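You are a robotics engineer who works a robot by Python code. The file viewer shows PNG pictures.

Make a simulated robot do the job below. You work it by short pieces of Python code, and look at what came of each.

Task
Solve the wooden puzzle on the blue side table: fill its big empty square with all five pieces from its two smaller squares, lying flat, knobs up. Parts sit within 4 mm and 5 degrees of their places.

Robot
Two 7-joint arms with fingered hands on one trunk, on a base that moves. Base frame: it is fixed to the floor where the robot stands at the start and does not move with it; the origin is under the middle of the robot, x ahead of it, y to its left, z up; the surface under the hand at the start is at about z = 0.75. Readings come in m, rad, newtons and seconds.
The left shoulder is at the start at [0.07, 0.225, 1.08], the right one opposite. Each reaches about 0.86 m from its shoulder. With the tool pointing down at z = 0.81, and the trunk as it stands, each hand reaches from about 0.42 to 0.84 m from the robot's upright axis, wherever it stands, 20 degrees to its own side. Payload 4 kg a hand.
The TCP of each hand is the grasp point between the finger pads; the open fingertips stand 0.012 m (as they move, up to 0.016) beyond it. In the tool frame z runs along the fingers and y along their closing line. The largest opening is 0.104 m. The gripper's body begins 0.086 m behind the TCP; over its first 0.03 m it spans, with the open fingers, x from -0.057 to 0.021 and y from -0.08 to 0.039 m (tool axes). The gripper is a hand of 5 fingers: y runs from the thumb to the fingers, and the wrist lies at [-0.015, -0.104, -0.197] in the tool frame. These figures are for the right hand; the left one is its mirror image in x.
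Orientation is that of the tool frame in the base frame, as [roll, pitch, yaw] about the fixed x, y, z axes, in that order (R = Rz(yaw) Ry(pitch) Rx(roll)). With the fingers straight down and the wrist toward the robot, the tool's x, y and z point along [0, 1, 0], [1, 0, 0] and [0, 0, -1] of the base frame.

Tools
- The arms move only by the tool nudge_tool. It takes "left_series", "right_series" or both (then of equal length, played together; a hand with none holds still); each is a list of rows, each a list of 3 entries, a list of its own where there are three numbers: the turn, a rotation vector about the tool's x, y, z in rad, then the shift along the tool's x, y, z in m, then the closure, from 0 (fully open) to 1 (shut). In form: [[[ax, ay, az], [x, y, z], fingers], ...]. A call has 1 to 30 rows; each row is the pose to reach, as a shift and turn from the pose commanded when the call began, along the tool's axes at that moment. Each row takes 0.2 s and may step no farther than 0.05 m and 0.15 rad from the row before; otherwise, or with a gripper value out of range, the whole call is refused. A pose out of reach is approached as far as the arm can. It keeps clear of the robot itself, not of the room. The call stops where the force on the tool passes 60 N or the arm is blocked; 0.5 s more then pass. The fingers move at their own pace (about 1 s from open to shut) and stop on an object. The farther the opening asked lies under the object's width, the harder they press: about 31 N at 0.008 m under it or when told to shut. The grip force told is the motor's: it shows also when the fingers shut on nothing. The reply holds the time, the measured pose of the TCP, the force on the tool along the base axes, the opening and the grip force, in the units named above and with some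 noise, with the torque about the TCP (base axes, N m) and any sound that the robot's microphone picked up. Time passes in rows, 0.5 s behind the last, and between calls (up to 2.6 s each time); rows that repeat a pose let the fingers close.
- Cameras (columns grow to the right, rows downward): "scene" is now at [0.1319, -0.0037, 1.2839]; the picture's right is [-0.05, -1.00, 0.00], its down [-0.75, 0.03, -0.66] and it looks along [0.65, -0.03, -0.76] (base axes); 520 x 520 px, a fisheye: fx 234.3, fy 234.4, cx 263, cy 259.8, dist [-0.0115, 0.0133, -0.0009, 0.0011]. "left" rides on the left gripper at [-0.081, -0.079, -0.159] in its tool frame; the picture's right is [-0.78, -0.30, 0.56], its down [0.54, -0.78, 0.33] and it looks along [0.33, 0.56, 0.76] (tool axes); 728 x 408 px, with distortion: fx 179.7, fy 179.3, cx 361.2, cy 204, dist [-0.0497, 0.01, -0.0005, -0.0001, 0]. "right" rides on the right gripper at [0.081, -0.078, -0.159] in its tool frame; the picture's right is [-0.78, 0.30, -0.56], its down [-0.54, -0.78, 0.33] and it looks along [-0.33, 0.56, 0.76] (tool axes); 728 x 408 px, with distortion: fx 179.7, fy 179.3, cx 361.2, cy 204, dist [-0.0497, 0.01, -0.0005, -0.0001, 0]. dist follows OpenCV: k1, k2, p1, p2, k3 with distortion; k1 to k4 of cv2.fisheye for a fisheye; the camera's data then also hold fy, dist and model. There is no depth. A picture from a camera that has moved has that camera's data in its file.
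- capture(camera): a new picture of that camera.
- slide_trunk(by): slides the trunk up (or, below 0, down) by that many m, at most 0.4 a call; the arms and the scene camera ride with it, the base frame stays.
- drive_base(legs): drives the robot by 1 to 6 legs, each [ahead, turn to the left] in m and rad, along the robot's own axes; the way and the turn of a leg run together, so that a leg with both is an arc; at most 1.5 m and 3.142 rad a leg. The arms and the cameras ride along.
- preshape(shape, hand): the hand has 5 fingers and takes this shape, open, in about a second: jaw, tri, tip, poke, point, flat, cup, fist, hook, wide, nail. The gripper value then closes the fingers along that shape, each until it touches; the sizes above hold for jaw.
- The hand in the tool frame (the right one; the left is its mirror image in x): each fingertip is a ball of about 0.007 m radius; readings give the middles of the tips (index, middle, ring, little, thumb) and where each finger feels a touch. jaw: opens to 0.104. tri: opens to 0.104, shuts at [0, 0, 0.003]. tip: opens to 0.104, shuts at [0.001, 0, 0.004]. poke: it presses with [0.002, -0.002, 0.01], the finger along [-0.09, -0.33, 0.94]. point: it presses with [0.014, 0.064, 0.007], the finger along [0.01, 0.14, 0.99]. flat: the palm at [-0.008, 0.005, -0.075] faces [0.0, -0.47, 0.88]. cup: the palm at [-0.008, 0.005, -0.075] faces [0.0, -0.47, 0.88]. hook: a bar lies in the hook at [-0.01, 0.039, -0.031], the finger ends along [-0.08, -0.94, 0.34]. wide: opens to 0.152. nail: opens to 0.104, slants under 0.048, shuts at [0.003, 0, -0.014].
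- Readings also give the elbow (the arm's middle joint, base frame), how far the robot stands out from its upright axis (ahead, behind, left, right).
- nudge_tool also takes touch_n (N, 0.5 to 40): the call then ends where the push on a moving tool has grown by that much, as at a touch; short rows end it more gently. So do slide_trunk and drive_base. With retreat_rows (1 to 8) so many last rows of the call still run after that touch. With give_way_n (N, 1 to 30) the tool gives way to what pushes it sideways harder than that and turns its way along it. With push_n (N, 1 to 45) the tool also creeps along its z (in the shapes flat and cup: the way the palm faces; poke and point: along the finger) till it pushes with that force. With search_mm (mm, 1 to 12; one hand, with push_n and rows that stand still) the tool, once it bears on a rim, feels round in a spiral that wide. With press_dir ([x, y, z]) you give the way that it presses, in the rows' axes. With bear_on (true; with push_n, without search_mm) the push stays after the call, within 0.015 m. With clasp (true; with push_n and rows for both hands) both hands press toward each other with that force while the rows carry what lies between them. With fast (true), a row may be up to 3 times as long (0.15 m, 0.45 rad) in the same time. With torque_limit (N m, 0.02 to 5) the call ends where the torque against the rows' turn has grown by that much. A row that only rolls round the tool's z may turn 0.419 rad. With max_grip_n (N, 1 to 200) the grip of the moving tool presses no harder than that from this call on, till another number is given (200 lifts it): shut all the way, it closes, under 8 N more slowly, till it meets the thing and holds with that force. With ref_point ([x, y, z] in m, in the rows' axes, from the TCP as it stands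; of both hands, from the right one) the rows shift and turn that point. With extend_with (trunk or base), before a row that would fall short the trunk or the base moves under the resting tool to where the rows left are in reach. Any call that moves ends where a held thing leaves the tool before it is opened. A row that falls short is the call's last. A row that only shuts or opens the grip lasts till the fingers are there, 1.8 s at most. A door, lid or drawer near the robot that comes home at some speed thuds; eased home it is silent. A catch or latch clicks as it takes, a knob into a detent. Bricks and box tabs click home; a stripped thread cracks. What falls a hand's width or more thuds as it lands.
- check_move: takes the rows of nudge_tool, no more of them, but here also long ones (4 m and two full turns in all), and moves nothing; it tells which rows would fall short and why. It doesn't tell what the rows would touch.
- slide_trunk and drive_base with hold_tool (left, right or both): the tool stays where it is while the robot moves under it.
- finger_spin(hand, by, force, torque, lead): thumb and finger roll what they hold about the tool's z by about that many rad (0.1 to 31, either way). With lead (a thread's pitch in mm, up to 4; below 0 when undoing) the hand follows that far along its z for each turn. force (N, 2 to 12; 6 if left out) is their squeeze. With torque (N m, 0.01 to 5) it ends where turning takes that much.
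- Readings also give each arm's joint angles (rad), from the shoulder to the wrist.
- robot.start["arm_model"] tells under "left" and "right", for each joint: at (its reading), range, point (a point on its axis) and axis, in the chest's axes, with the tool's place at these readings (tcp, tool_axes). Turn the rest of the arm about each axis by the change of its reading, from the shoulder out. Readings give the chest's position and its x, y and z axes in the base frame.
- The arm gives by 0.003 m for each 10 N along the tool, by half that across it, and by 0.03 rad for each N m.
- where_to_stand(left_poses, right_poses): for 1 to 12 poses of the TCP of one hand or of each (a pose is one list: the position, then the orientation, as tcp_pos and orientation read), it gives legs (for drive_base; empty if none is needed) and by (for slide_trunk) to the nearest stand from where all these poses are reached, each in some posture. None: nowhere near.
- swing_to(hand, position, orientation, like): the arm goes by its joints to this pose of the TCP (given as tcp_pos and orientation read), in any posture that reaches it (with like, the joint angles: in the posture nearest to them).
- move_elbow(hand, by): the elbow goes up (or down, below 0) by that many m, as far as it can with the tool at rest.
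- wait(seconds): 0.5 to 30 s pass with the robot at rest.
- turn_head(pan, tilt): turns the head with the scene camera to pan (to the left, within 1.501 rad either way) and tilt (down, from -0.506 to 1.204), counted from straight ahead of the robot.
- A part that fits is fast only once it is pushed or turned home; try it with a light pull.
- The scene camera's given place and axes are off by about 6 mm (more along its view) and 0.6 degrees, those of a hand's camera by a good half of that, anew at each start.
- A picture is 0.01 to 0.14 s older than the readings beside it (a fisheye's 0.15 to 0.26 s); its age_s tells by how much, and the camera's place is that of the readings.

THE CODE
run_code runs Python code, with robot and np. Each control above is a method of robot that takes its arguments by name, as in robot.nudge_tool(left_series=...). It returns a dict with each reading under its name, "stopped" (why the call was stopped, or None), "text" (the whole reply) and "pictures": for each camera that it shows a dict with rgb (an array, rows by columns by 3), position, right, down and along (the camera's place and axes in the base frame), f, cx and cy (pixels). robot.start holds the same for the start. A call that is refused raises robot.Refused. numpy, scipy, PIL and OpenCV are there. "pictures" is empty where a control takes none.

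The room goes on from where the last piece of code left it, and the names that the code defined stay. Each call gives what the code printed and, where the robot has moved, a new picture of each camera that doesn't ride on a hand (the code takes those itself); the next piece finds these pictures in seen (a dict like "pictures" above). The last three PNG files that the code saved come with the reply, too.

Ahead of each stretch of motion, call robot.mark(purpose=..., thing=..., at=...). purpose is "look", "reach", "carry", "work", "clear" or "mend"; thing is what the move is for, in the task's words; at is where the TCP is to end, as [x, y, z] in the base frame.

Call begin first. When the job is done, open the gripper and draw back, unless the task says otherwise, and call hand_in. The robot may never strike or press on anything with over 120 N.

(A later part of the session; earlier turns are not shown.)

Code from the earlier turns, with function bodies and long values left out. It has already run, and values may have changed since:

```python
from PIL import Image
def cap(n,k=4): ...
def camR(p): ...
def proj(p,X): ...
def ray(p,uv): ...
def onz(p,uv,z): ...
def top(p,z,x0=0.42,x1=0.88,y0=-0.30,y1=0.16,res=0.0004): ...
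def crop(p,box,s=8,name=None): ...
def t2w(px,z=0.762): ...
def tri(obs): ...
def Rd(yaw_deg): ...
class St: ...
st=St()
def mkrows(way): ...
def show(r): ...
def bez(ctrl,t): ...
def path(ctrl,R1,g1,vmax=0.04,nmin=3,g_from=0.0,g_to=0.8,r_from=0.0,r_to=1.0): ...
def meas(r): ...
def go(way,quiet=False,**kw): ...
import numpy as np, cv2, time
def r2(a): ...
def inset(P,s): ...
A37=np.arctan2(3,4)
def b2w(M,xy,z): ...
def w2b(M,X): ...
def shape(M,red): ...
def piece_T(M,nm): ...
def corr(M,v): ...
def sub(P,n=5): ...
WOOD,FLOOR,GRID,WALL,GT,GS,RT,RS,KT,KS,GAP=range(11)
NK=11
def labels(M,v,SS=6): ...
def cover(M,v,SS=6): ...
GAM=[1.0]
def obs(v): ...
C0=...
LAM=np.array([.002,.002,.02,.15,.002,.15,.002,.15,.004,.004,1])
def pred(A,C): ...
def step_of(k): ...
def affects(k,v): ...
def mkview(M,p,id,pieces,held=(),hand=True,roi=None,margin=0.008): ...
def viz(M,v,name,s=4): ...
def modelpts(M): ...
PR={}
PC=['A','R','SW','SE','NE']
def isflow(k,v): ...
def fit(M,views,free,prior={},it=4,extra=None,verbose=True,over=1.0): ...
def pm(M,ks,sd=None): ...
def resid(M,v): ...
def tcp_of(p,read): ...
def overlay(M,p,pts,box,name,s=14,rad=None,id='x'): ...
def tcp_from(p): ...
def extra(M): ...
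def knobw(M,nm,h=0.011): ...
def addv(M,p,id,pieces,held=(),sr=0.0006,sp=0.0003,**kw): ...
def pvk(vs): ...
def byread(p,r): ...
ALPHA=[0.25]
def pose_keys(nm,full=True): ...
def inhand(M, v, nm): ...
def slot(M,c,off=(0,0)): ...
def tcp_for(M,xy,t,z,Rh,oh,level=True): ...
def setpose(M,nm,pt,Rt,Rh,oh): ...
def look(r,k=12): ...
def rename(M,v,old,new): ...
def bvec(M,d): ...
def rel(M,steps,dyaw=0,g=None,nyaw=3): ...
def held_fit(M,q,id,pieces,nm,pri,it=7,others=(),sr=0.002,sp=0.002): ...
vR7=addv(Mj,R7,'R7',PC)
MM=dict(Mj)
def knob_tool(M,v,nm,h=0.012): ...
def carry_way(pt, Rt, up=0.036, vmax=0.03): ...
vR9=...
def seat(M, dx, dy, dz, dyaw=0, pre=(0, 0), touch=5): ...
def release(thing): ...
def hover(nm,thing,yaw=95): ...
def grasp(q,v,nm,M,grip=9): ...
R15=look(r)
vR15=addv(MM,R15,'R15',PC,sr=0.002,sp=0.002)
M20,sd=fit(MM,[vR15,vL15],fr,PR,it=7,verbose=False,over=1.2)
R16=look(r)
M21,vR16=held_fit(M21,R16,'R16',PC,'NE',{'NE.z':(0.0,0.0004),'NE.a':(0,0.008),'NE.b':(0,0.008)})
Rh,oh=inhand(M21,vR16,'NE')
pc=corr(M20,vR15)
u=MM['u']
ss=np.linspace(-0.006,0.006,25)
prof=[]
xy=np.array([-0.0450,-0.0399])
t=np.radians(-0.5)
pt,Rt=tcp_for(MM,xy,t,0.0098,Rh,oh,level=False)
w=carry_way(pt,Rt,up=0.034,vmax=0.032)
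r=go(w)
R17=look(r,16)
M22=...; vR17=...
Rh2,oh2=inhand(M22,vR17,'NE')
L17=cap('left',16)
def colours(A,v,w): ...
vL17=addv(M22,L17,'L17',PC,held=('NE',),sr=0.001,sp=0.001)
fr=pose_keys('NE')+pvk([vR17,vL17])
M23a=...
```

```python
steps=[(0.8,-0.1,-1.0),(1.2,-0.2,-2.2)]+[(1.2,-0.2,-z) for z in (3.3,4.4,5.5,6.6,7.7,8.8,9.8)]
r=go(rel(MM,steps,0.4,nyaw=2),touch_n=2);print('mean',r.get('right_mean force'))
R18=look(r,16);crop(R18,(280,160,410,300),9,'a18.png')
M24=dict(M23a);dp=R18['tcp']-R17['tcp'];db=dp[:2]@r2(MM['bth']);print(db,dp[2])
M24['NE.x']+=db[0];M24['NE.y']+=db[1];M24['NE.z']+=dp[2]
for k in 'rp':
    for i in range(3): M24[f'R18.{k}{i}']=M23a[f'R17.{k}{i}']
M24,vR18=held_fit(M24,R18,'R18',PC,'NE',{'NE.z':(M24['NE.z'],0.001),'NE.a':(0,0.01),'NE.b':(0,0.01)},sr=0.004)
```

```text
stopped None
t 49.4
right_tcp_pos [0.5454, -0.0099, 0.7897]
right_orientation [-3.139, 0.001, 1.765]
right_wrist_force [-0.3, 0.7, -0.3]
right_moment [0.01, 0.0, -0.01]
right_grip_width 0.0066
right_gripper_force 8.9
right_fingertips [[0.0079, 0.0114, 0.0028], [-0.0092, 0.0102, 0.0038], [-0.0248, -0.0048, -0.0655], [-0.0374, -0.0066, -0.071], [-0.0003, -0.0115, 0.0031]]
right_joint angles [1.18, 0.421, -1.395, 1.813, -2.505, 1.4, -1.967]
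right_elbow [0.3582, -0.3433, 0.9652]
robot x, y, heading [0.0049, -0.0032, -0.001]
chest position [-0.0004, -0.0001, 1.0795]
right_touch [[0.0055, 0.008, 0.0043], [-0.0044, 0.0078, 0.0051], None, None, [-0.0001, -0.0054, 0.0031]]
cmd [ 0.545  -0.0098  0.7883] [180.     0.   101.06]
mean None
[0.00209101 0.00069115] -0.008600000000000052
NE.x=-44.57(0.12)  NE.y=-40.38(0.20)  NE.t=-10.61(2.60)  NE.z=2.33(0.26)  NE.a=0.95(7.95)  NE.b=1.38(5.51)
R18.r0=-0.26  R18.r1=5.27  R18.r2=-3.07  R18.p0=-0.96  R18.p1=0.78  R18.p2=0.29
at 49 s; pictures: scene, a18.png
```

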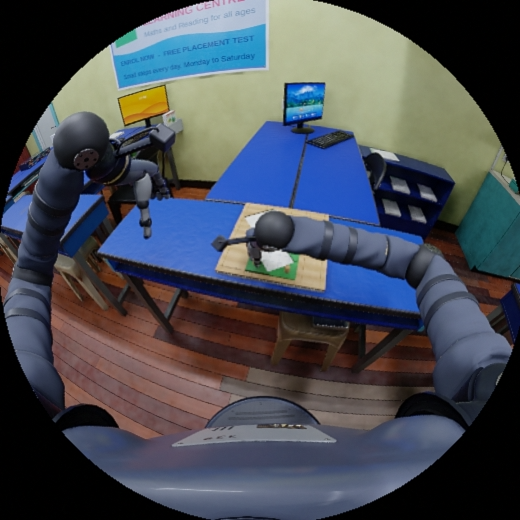

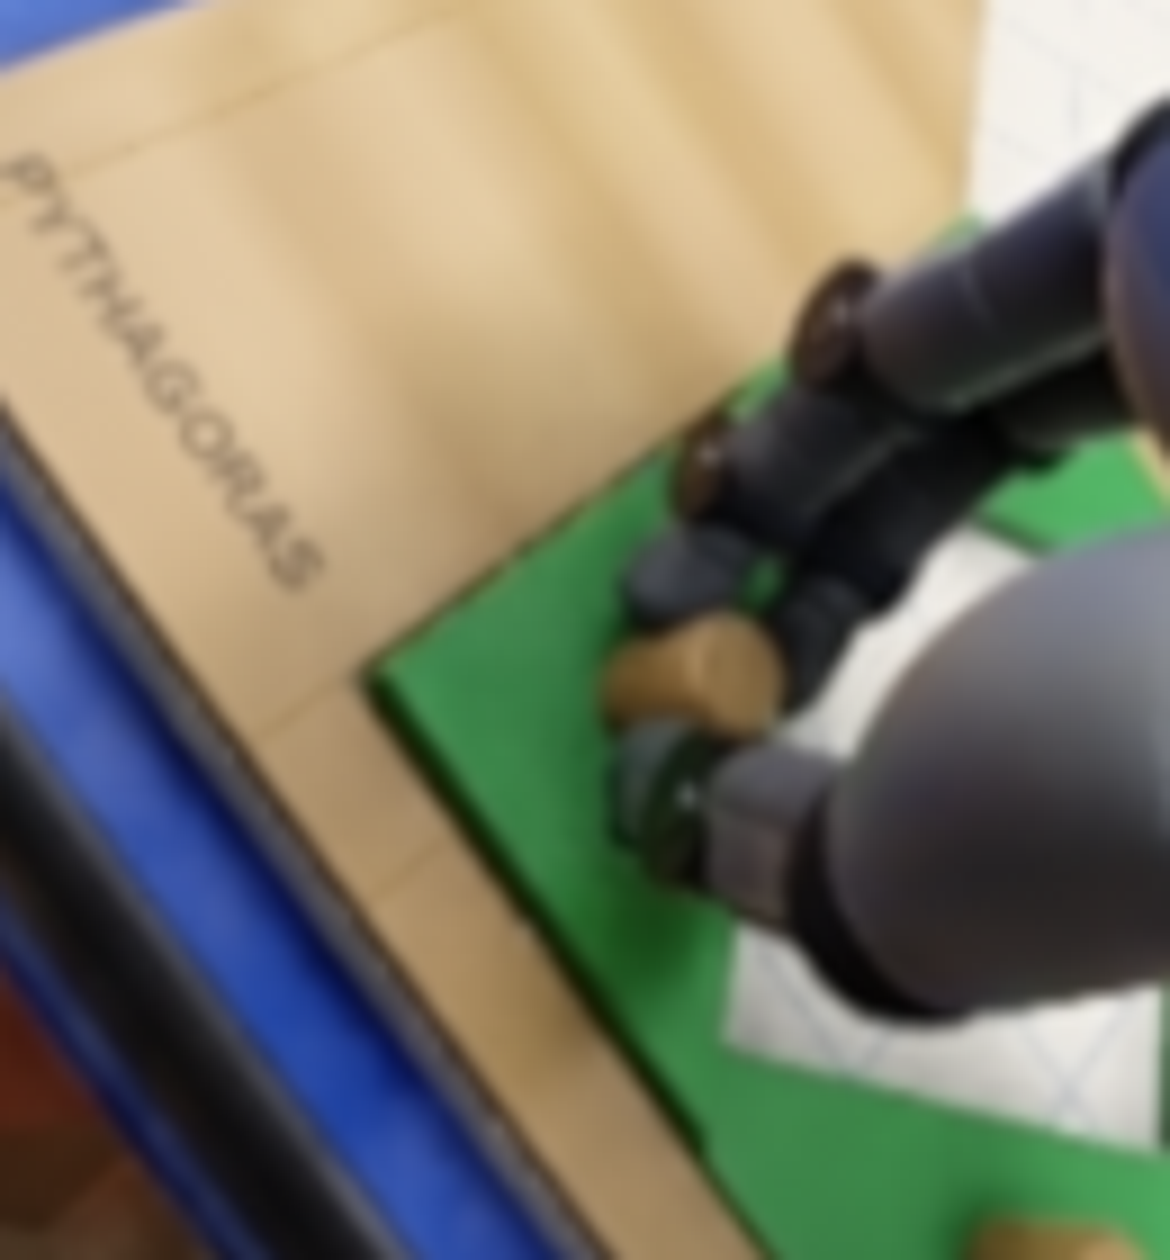

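```python
steps=[(-0.2,-0.1,-1.0),(-0.8,-0.6,-1.9),(-1.5,-1.1,-2.5),(-2.2,-1.6,-3.0),(-2.8,-2.1,-3.4),(-2.8,-2.1,-3.4),(-2.8,-2.1,-3.4)]
r=go(rel(MM,steps,0.45),touch_n=5);print('mean',r.get('right_mean force'))
R19=look(r,16);crop(R19,(280,160,410,300),9,'a19.png')
M25=dict(M24);M25.update({'NE.x':-0.046,'NE.y':-0.041,'NE.z':0,'NE.t':0})
for k in 'rp':
    for i in range(3): M25[f'R19.{k}{i}']=M24[f'R18.{k}{i}']
M25,vR19=held_fit(M25,R19,'R19',PC,'NE',{'NE.z':(0,0.001),'NE.a':(0,0.01),'NE.b':(0,0.01)},sr=0.004)
```

```text
stopped None
t 51.0
right_tcp_pos [0.5434, -0.0074, 0.7855]
right_orientation [-3.141, 0.0, 1.773]
right_wrist_force [1.0, -1.5, 1.4]
right_moment [-0.02, -0.03, -0.01]
right_grip_width 0.0056
right_gripper_force 9.6
right_fingertips [[0.0091, 0.0112, 0.0041], [-0.0099, 0.0093, 0.0044], [-0.0248, -0.0048, -0.0655], [-0.0374, -0.0066, -0.071], [-0.0003, -0.0115, 0.0031]]
right_joint angles [1.176, 0.417, -1.4, 1.812, -2.51, 1.393, -1.967]
right_elbow [0.3577, -0.3396, 0.9631]
robot x, y, heading [0.0049, -0.0032, -0.001]
chest position [-0.0005, -0.0002, 1.0795]
right_touch [[0.0068, 0.0083, 0.0041], [-0.0056, 0.0069, 0.0055], None, None, [0.0, -0.0052, 0.0024]]
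cmd [ 0.5437 -0.0065  0.7849] [-180.      0.    101.51]
mean [0.63, -0.37, 1.58]
NE.x=-46.50(0.16)  NE.y=-41.10(0.24)  NE.t=10.34(3.18)  NE.z=-0.55(0.32)  NE.a=-1.50(8.70)  NE.b=2.01(6.44)
R19.r0=-0.02  R19.r1=4.97  R19.r2=-2.51  R19.p0=-0.09  R19.p1=-0.44  R19.p2=-0.75
at 51 s; pictures: scene, a19.png
```

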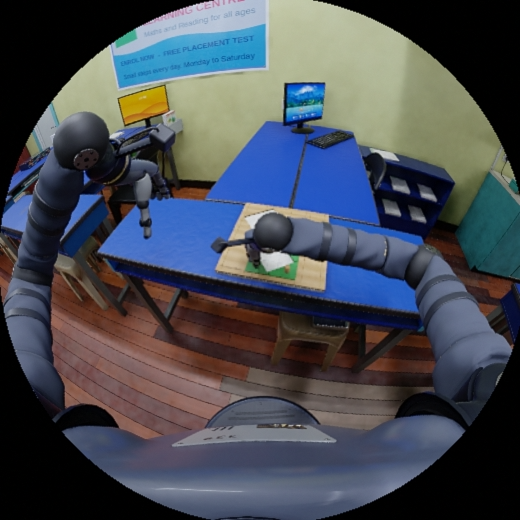

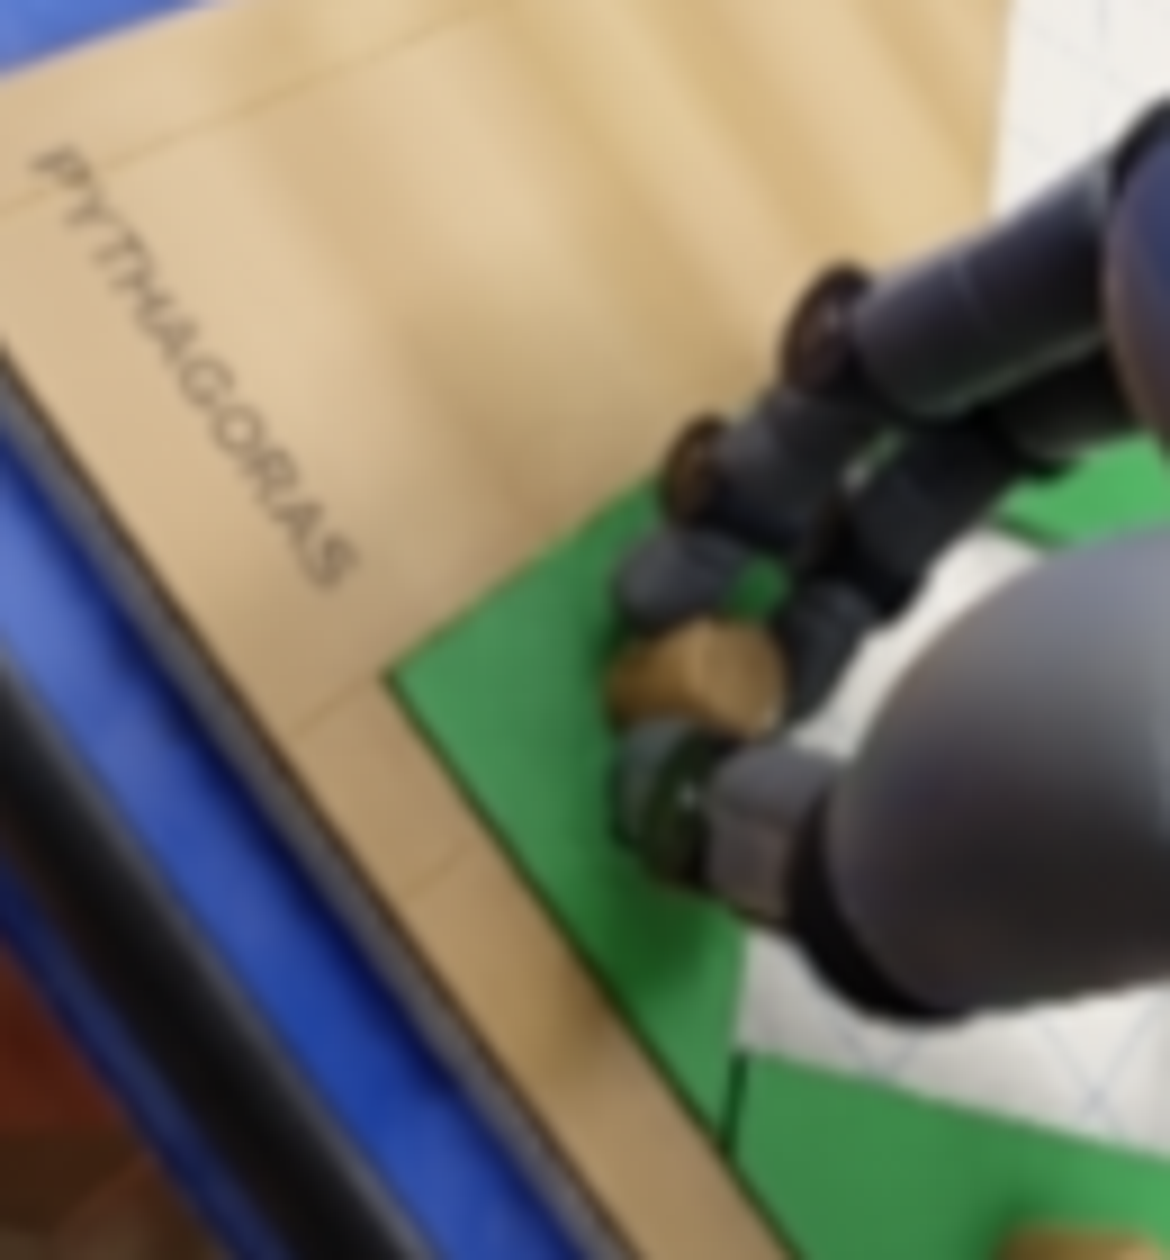

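```python
MM.update({'NE.x':-0.0462,'NE.y':-0.041,'NE.t':0.0,'NE.z':0,'NE.a':0,'NE.b':0})
release('green piece in the near left corner')
r=hover('R','red square',yaw=98)
R20=look(r);Image.fromarray(R20['rgb'].astype(np.uint8)).crop((120,100,440,408)).resize((1280,1232),Image.BICUBIC).save('a20.png')
L20=cap('left',16)
vR20=addv(MM,R20,'R20',PC,sr=0.004,sp=0.002);vL20=addv(MM,L20,'L20',PC,sr=0.002,sp=0.002)
fr=pvk([vR20,vL20])+[f'{n}.{k}' for n in PC for k in 'xyt']
M26,sd=fit(MM,[vR20,vL20],fr,PR,it=8,verbose=False,over=1.2);pm(M26,fr,sd)
print(knob_tool(M26,vR20,'R'))
```

```text
10 every row is in reach
right fingertips a
stopped None
t 55.6
right_tcp_pos [0.6763, -0.174, 0.8182]
right_orientation [3.14, 0.002, 1.715]
right_wrist_force [-0.6, 1.0, 1.1]
right_moment [-0.03, 0.0, -0.02]
right_grip_width 0.0299
right_gripper_force 0.2
right_fingertips [[0.0088, 0.0221, 0.0043], [-0.009, 0.0235, 0.0035], [-0.025, -0.0066, -0.0557], [-0.0361, -0.0085, -0.0606], [-0.0001, -0.0232, 0.0031]]
right_joint angles [1.26, 0.625, -1.276, 1.435, -2.234, 1.122, -2.449]
right_elbow [0.3369, -0.4037, 0.999]
robot x, y, heading [0.0049, -0.0032, -0.001]
chest position [-0.0004, -0.0002, 1.0791]
cmd [ 0.6761 -0.1735  0.818 ] [180.   0.  98.]
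R20.r0=4.57(0.28)  R20.r1=6.67(0.41)  R20.r2=7.69(0.36)  R20.p0=-1.78(0.08)  R20.p1=0.57(0.10)  R20.p2=-1.65(0.06)  L20.r0=1.19(0.56)  L20.r1=-2.41(0.81)  L20.r2=3.81(0.60)  L20.p0=1.11(0.32)  L20.p1=-1.18(0.33)  L20.p2=0.49(0.32)  A.x=40.68(0.03)  A.y=-45.87(0.02)  A.t=1563.43(0.46)  R.x=78.12(0.04)  R.y=127.49(0.04)  R.t=639.02(0.93)  SW.x=45.87(0.03)  SW.y=40.62(0.03)  SW.t=3132.46(0.80)  SE.x=-41.07(0.03)  SE.y=46.18(0.03)  SE.t=-1573.44(0.82)  NE.x=-45.98(0.03)  NE.y=-40.60(0.03)  NE.t=-9.43(0.54)
[ 0.00023425 -0.0005368   0.03485736]
at 56 s; pictures: scene, a20.png
```

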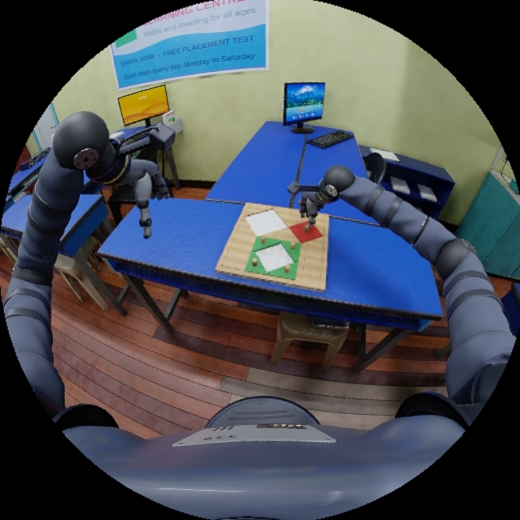

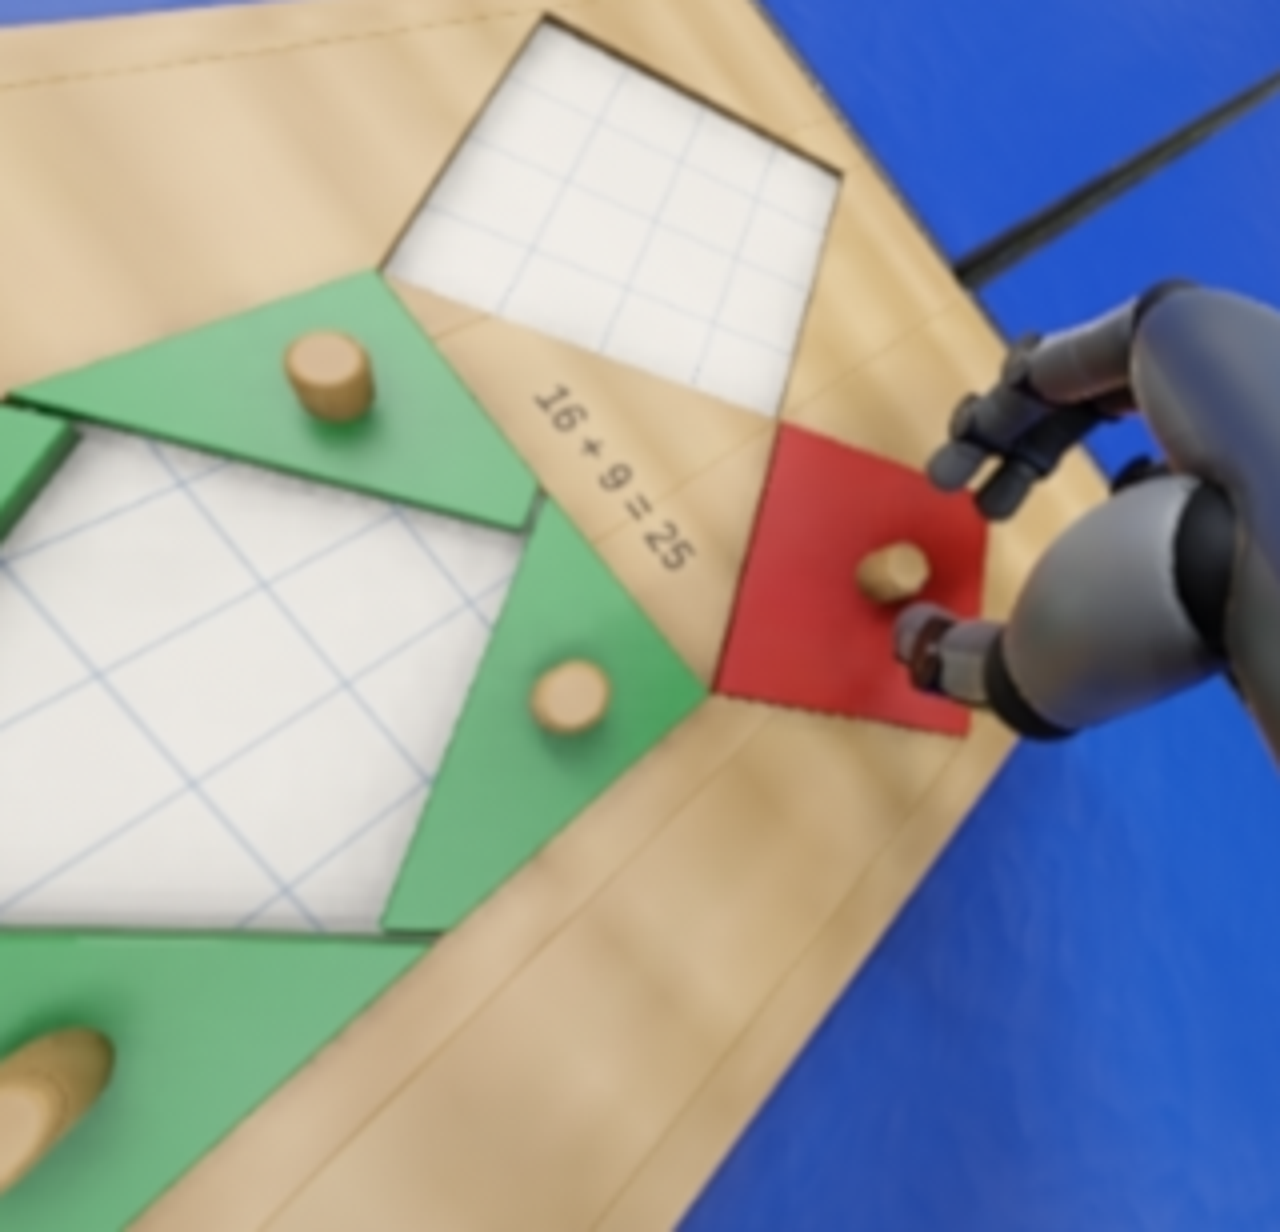

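```python
for k in 'xyt': MM[f'R.{k}']=M26[f'R.{k}']
r=grasp(R20,vR20,'R',M26)
R21=look(r);crop(R21,(280,160,410,300),9,'a21.png')
M27=dict(MM)
for k in 'rp':
    for i in range(3): M27[f'R21.{k}{i}']=M26[f'R20.{k}{i}']
M27,vR21=held_fit(M27,R21,'R21',PC,'R',{'R.z':(0.0,0.0004),'R.a':(0,0.008),'R.b':(0,0.008)},sr=0.004)
Rh,oh=inhand(M27,vR21,'R');print(np.degrees(Rh.as_euler('xyz')),oh,knob_tool(M27,vR21,'R'))
```

```text
shift [-6.55390191e-04  5.96898893e-06 -3.13741539e-02]
stopped None
t 58.3
right_tcp_pos [0.6758, -0.1728, 0.7869]
right_orientation [3.14, 0.002, 1.715]
right_wrist_force [-0.4, -0.6, -0.4]
right_moment [-0.01, -0.03, 0.04]
right_grip_width 0.0083
right_gripper_force 8.4
right_fingertips [[0.0095, 0.0093, 0.0048], [-0.0081, 0.012, 0.0036], [-0.0253, -0.0065, -0.0591], [-0.0358, -0.0082, -0.0653], [0.0002, -0.0112, 0.003]]
right_joint angles [1.213, 0.618, -1.295, 1.41, -2.272, 1.066, -2.433]
right_elbow [0.3317, -0.4007, 0.9856]
robot x, y, heading [0.0049, -0.0032, -0.001]
chest position [-0.0005, -0.0002, 1.0791]
right_touch [[0.0047, 0.0068, 0.0046], [-0.0058, 0.0081, 0.0038], None, None, [0.0006, -0.0061, 0.0024]]
cmd [ 0.6755 -0.1735  0.7866] [180.   0.  98.]
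[0.16, -0.11, 0.15]
R.x=77.98(0.06)  R.y=127.21(0.07)  R.t=638.43(0.88)  R.z=1.06(0.12)  R.a=-6.13(3.72)  R.b=-1.74(2.44)
R21.r0=-1.45  R21.r1=-1.19  R21.r2=3.51  R21.p0=0.99  R21.p1=-0.32  R21.p2=-1.06
[179.39284987  -0.27875389 167.18304088] [ 0.00040638 -0.00049685  0.02182963] [ 0.00036113 -0.00028106  0.00292099]
at 58 s; pictures: scene, a21.png
```

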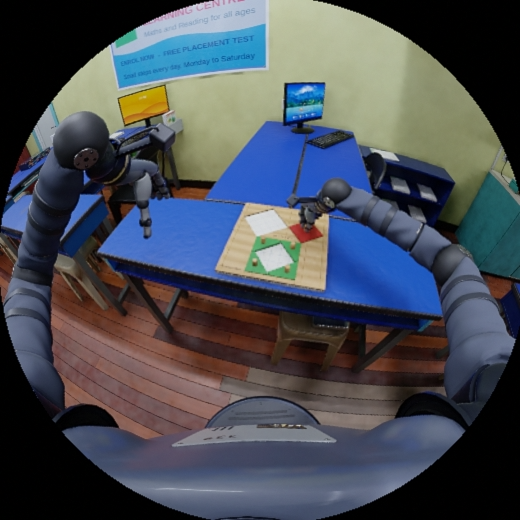

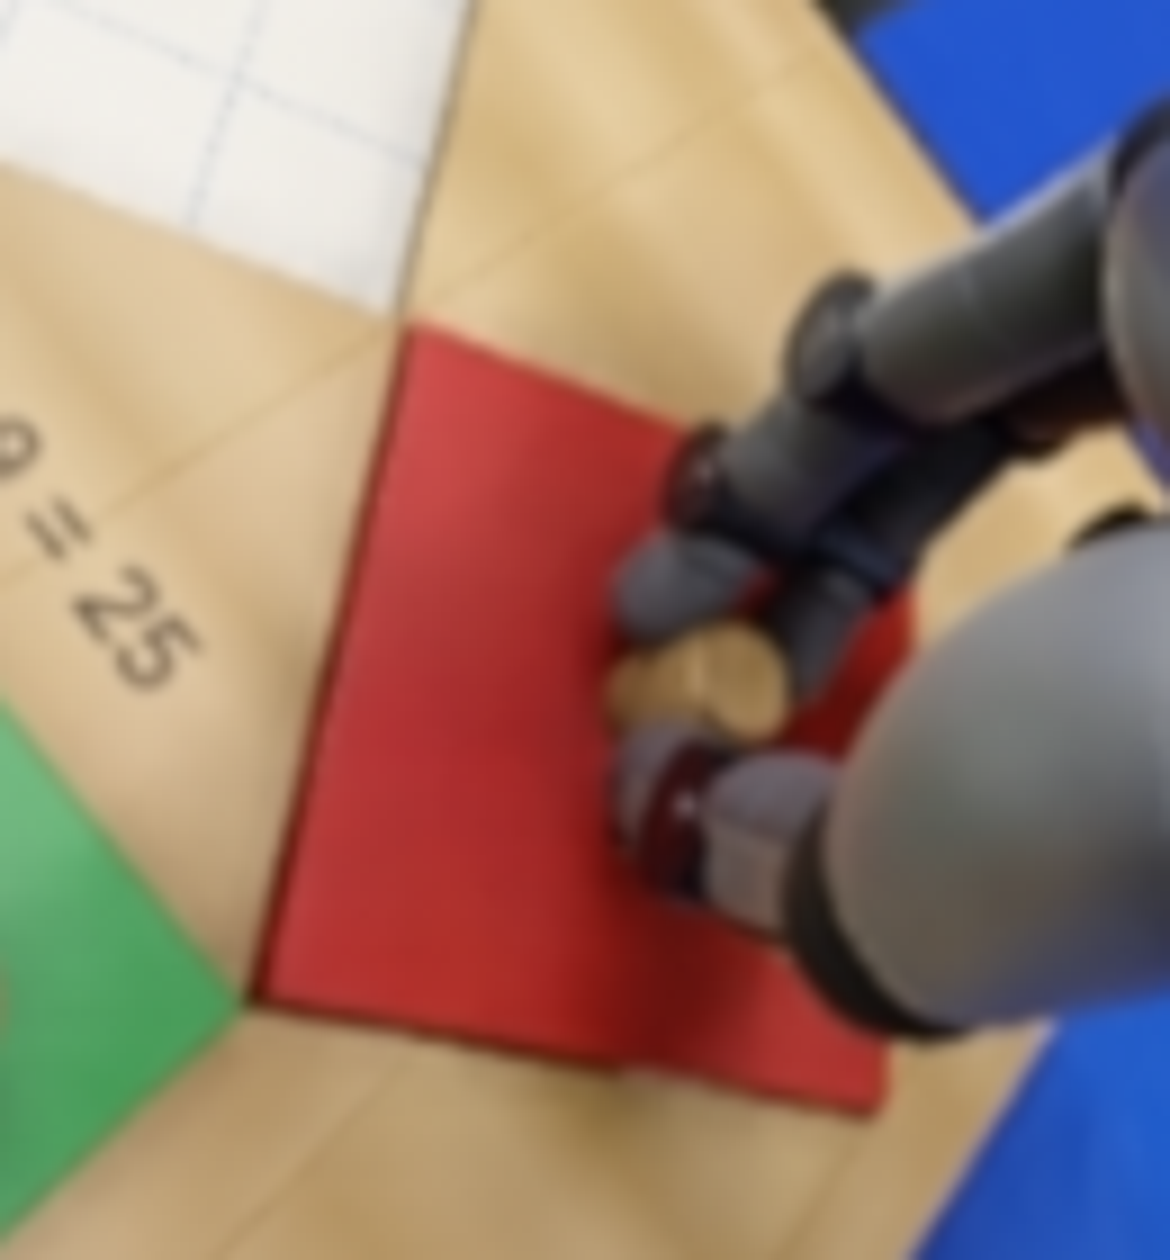

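```python
xy=np.array([0.0,0.0]);t=A37
pt,Rt=tcp_for(MM,xy,t,0.0112,Rh,oh,level=False);print(pt,np.degrees(Rt.as_euler('xyz')))
robot.mark(purpose='carry',thing='red square to the middle of the big square',at=list(map(float,pt-[0,0,0.011])))
w=carry_way(pt,Rt,up=0.036,vmax=0.027)
print(len(w),[np.round((q[0]-st.p)*1000).tolist() for q in w],robot.check_move(right_series=mkrows(w))['text'][:30])
r=go(w)
R22=look(r,16);crop(R22,(270,160,410,310),8,'a22.png')
M28=dict(MM);setpose(M28,'R',R22['tcp'],R22['Rt'],Rh,oh);pm(M28,pose_keys('R'));print(xy,t)
M28,vR22=held_fit(M28,R22,'R22',PC,'R',{'R.z':(M28['R.z'],0.0005),'R.a':(M28['R.a'],0.006),'R.b':(M28['R.b'],0.006)},it=10,sr=0.004)
Rh2,oh2=inhand(M28,vR22,'R');print(np.degrees(Rh2.as_euler('xyz')),oh2,knob_tool(M28,vR22,'R'))
viz(M28,vR22,'v22.png',4)
L22=cap('left',16);crop(L22,(440,110,560,215),10,'l22.png')
```

```text
[ 0.57414896 -0.06348902  0.79825535] [180.           0.          98.36278156]
12 [[0.0, 0.0, 3.0], [0.0, 0.0, 14.0], [-1.0, 1.0, 30.0], [-12.0, 13.0, 42.0], [-29.0, 31.0, 42.0], [-47.0, 51.0, 42.0], [-65.0, 70.0, 42.0], [-81.0, 88.0, 42.0], [-95.0, 103.0, 38.0], [-101.0, 110.0, 25.0], [-101.0, 110.0, 15.0], [-101.0, 110.0, 12.0]] every row is in reach
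right fi
stopped None
t 61.2
right_tcp_pos [0.575, -0.0639, 0.7981]
right_orientation [3.14, 0.002, 1.715]
right_wrist_force [0.3, -0.2, 0.3]
right_moment [-0.04, 0.0, -0.03]
right_grip_width 0.0084
right_gripper_force 8.9
right_fingertips [[0.0095, 0.0093, 0.0048], [-0.0087, 0.0107, 0.004], [-0.0256, -0.0041, -0.0662], [-0.0376, -0.0057, -0.0701], [0.0002, -0.0112, 0.003]]
right_joint angles [1.183, 0.531, -1.346, 1.787, -2.463, 1.347, -2.044]
right_elbow [0.3431, -0.3762, 0.9738]
robot x, y, heading [0.0049, -0.0032, -0.001]
chest position [0.0, 0.0002, 1.0812]
right_touch [[0.005, 0.0077, 0.0043], [-0.0065, 0.0076, 0.0039], None, None, [-0.0003, -0.0055, 0.0033]]
cmd [ 0.5741 -0.0635  0.7983] [180.     0.    98.36]
R.x=0.18  R.y=1.07  R.t=642.50  R.z=11.04  R.a=-4.94  R.b=-3.05
[0. 0.] 0.6435011087932844
R.x=0.80(0.04)  R.y=2.32(0.06)  R.t=582.06(1.34)  R.z=11.12(0.10)  R.a=4.60(3.61)  R.b=-21.95(1.91)
R22.r0=-1.37  R22.r1=2.70  R22.r2=-0.35  R22.p0=-0.04  R22.p1=-0.39  R22.p2=-0.59
[179.24990524   0.80897576 170.55452333] [-0.0005098   0.00050016  0.02255171] [-0.00020583  0.00070055  0.00364529]
at 61 s; pictures: scene, a22.png, l22.png
```

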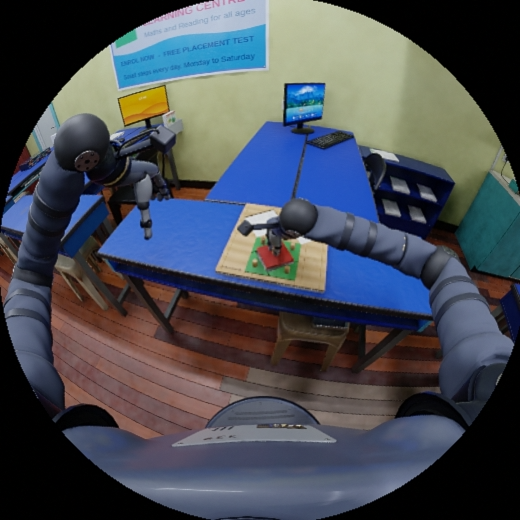

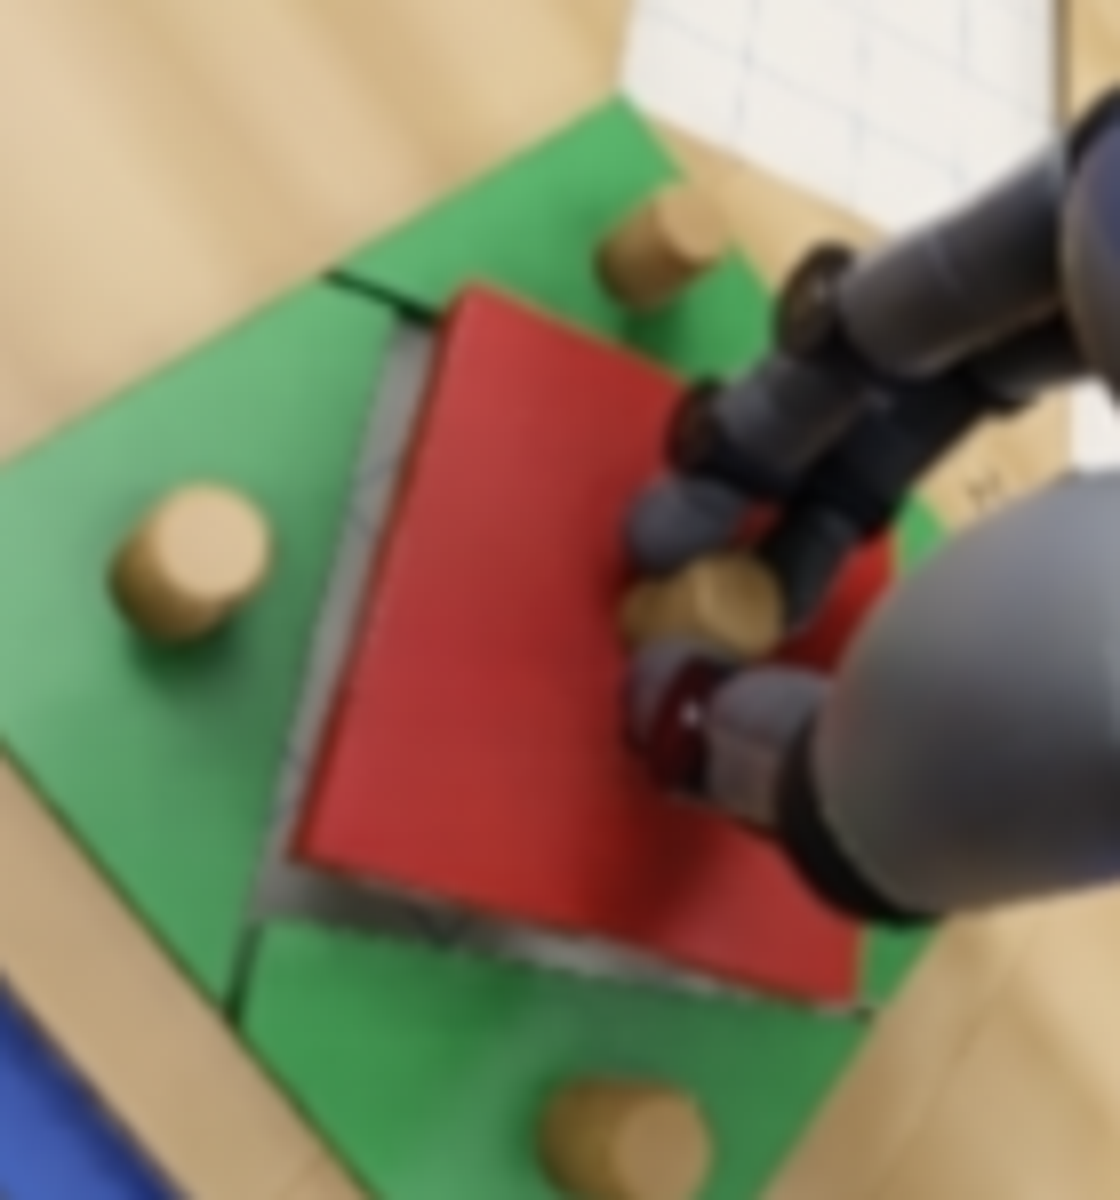

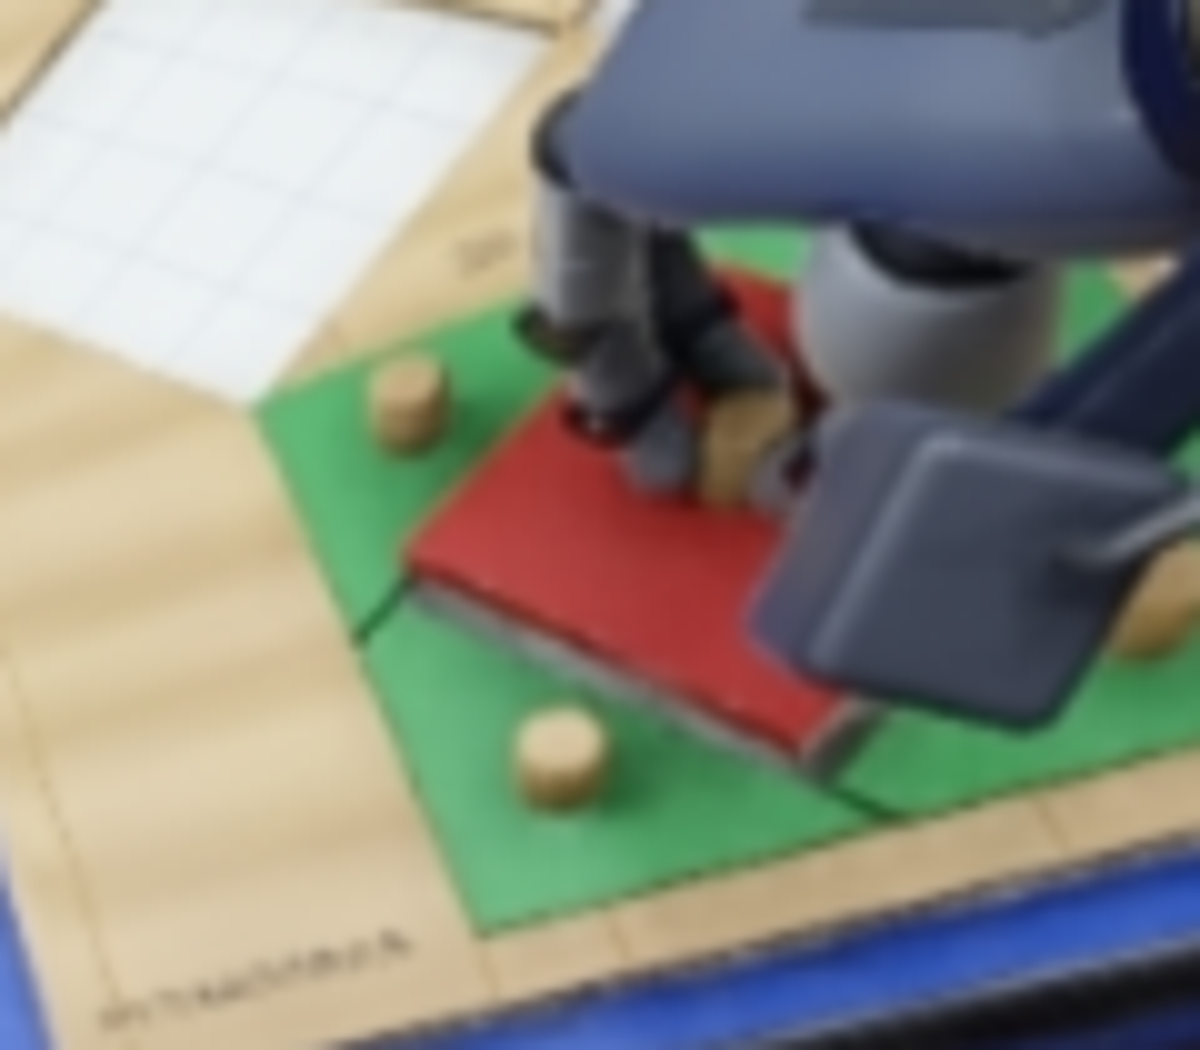

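```python
vL22=addv(M28,L22,'L22',PC,held=('R',),sr=0.001,sp=0.001)
fr=pose_keys('R')+pvk([vR22,vL22])
M29,sd=fit(M28,[vR22,vL22],fr,{**PR,'R.z':(0.011,0.0007),'R.a':(0,0.01),'R.b':(-0.005,0.01)},it=7,verbose=False,over=1.2);pm(M29,fr,sd)
ex,ey,et=M29['R.x']*1e3,M29['R.y']*1e3,np.degrees(M29['R.t']-(A37-0.002));print(ex,ey,et)
assert abs(ex-0.8)<0.8 and abs(ey-2.3)<0.8 and abs(et+3.4)<0.8
cx_,cy_=-ex+0.05,-ey+0.4
steps=[(cx_*.6,cy_*.6,-0.5),(cx_,cy_,-1.3)]+[(cx_,cy_,-z) for z in (2.3,3.4,4.5,5.7,6.9,8.1,9.3,10.4,11.4,12.3,12.3,12.3)]
r=go(rel(MM,steps,-et,nyaw=2),touch_n=2.5);print('mean',r.get('right_mean force'))
R23=look(r,16);crop(R23,(270,160,410,310),8,'a23.png')
M30=dict(M29);dp=R23['tcp']-R22['tcp'];db=dp[:2]@r2(MM['bth']);print(db,dp[2])
M30['R.x']+=db[0];M30['R.y']+=db[1];M30['R.z']+=dp[2];M30['R.t']=A37
for k in 'rp':
    for i in range(3): M30[f'R23.{k}{i}']=M29[f'R22.{k}{i}']
M30,vR23=held_fit(M30,R23,'R23',PC,'R',{'R.z':(M30['R.z'],0.001),'R.a':(0,0.01),'R.b':(0,0.01)},sr=0.004)
```

```text
R.x=0.67(0.04)  R.y=2.09(0.06)  R.t=579.85(1.25)  R.z=11.28(0.09)  R.a=-5.88(2.99)  R.b=-22.56(1.87)  R22.r0=-1.46(0.47)  R22.r1=3.48(0.85)  R22.r2=-0.86(0.51)  R22.p0=-0.27(0.20)  R22.p1=-0.41(0.11)  R22.p2=-0.55(0.05)  L22.r0=1.23(0.51)  L22.r1=0.57(0.67)  L22.r2=1.19(0.56)  L22.p0=-0.81(0.29)  L22.p1=-0.06(0.28)  L22.p2=-0.07(0.27)
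0.6716299553275078 2.0943963325287944 -3.532065522637098
stopped None
t 64.1
right_tcp_pos [0.5721, -0.0619, 0.7877]
right_orientation [3.136, -0.004, 1.779]
right_wrist_force [0.1, 1.0, 1.0]
right_moment [0.0, -0.02, 0.01]
right_grip_width 0.007
right_gripper_force 8.8
right_fingertips [[0.0084, 0.0101, 0.0036], [-0.0087, 0.0107, 0.004], [-0.0256, -0.0041, -0.0662], [-0.0376, -0.0057, -0.0701], [0.0002, -0.0112, 0.003]]
right_joint angles [1.166, 0.545, -1.358, 1.782, -2.459, 1.281, -2.093]
right_elbow [0.3403, -0.3805, 0.9693]
robot x, y, heading [0.0049, -0.0032, -0.001]
chest position [-0.0001, 0.0002, 1.0812]
right_touch [[0.005, 0.0074, 0.0039], [-0.0062, 0.0067, 0.0044], None, None, [0.0004, -0.0063, 0.0033]]
cmd [ 0.5727 -0.0624  0.786 ] [180.     0.   101.89]
mean [0.01, -0.25, 0.21]
[-0.00114135 -0.00333277] -0.010400000000000076
R.x=-1.12(0.07)  R.y=-0.56(0.13)  R.t=634.54(1.14)  R.z=1.56(0.19)  R.a=24.03(4.32)  R.b=-0.69(2.16)
R23.r0=-0.43  R23.r1=1.72  R23.r2=1.27  R23.p0=0.01  R23.p1=-0.85  R23.p2=0.90
at 64 s; pictures: scene, a23.png
```

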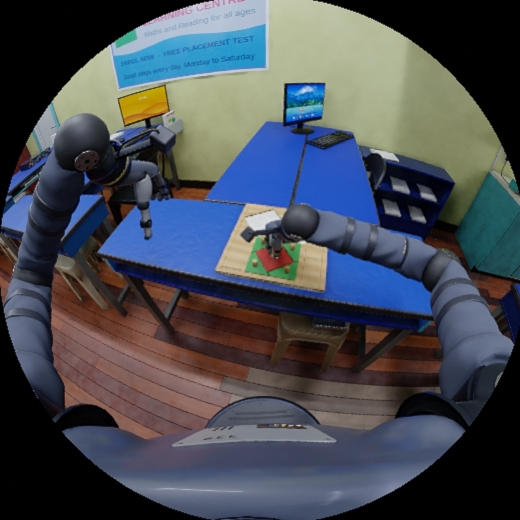

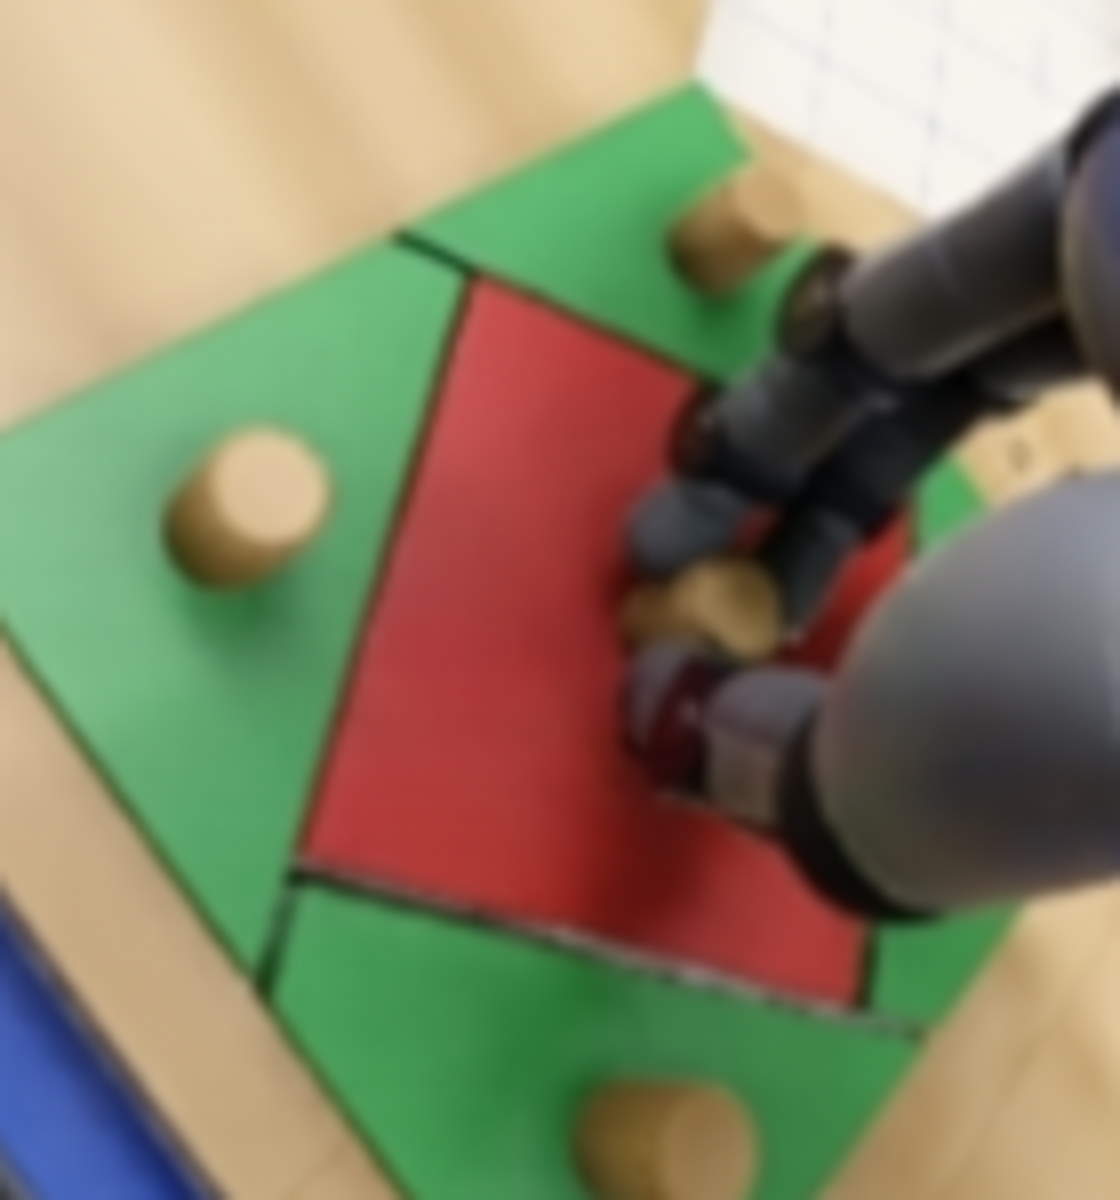

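```python
steps=[(0.4,0.2,-0.7),(0.7,0.4,-1.4),(0.7,0.4,-2.1),(0.7,0.4,-2.1),(0.7,0.4,-2.1)]
r=go(rel(MM,steps,0.2),touch_n=4);print('mean',r.get('right_mean force'))
R24=look(r,16);crop(R24,(270,160,410,310),8,'a24.png')
M31=dict(M30);M31.update({'R.z':0,'R.a':0,'R.b':0})
for k in 'rp':
    for i in range(3): M31[f'R24.{k}{i}']=M30[f'R23.{k}{i}']
M31,vR24=held_fit(M31,R24,'R24',PC,'R',{'R.z':(0,0.001),'R.a':(0,0.01),'R.b':(0,0.01)},sr=0.004)
```

```text
stopped None
t 65.3
right_tcp_pos [0.5721, -0.0624, 0.7874]
right_orientation [3.134, -0.006, 1.779]
right_wrist_force [0.4, 1.8, 4.3]
right_moment [0.02, -0.02, 0.0]
right_grip_width 0.0063
right_gripper_force 9.1
right_fingertips [[0.009, 0.0089, 0.0038], [-0.0087, 0.0107, 0.004], [-0.0256, -0.0041, -0.0662], [-0.0376, -0.0057, -0.0701], [0.0002, -0.0112, 0.003]]
right_joint angles [1.164, 0.548, -1.358, 1.782, -2.461, 1.278, -2.094]
right_elbow [0.3409, -0.3793, 0.9703]
robot x, y, heading [0.0049, -0.0032, -0.001]
chest position [-0.0005, 0.0003, 1.0812]
right_touch [[0.0055, 0.007, 0.0037], [-0.0062, 0.0072, 0.004], None, None, [0.0005, -0.0057, 0.0031]]
cmd [ 0.5729 -0.0632  0.7839] [-180.      0.    102.09]
mean [0.1, 1.13, 3.18]
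R.x=-0.81(0.04)  R.y=-0.21(0.09)  R.t=633.41(1.02)  R.z=1.25(0.12)  R.a=34.75(3.42)  R.b=-0.56(1.99)
R24.r0=-0.77  R24.r1=1.95  R24.r2=-0.51  R24.p0=-0.02  R24.p1=-0.95  R24.p2=0.95
at 65 s; pictures: scene, a24.png
```

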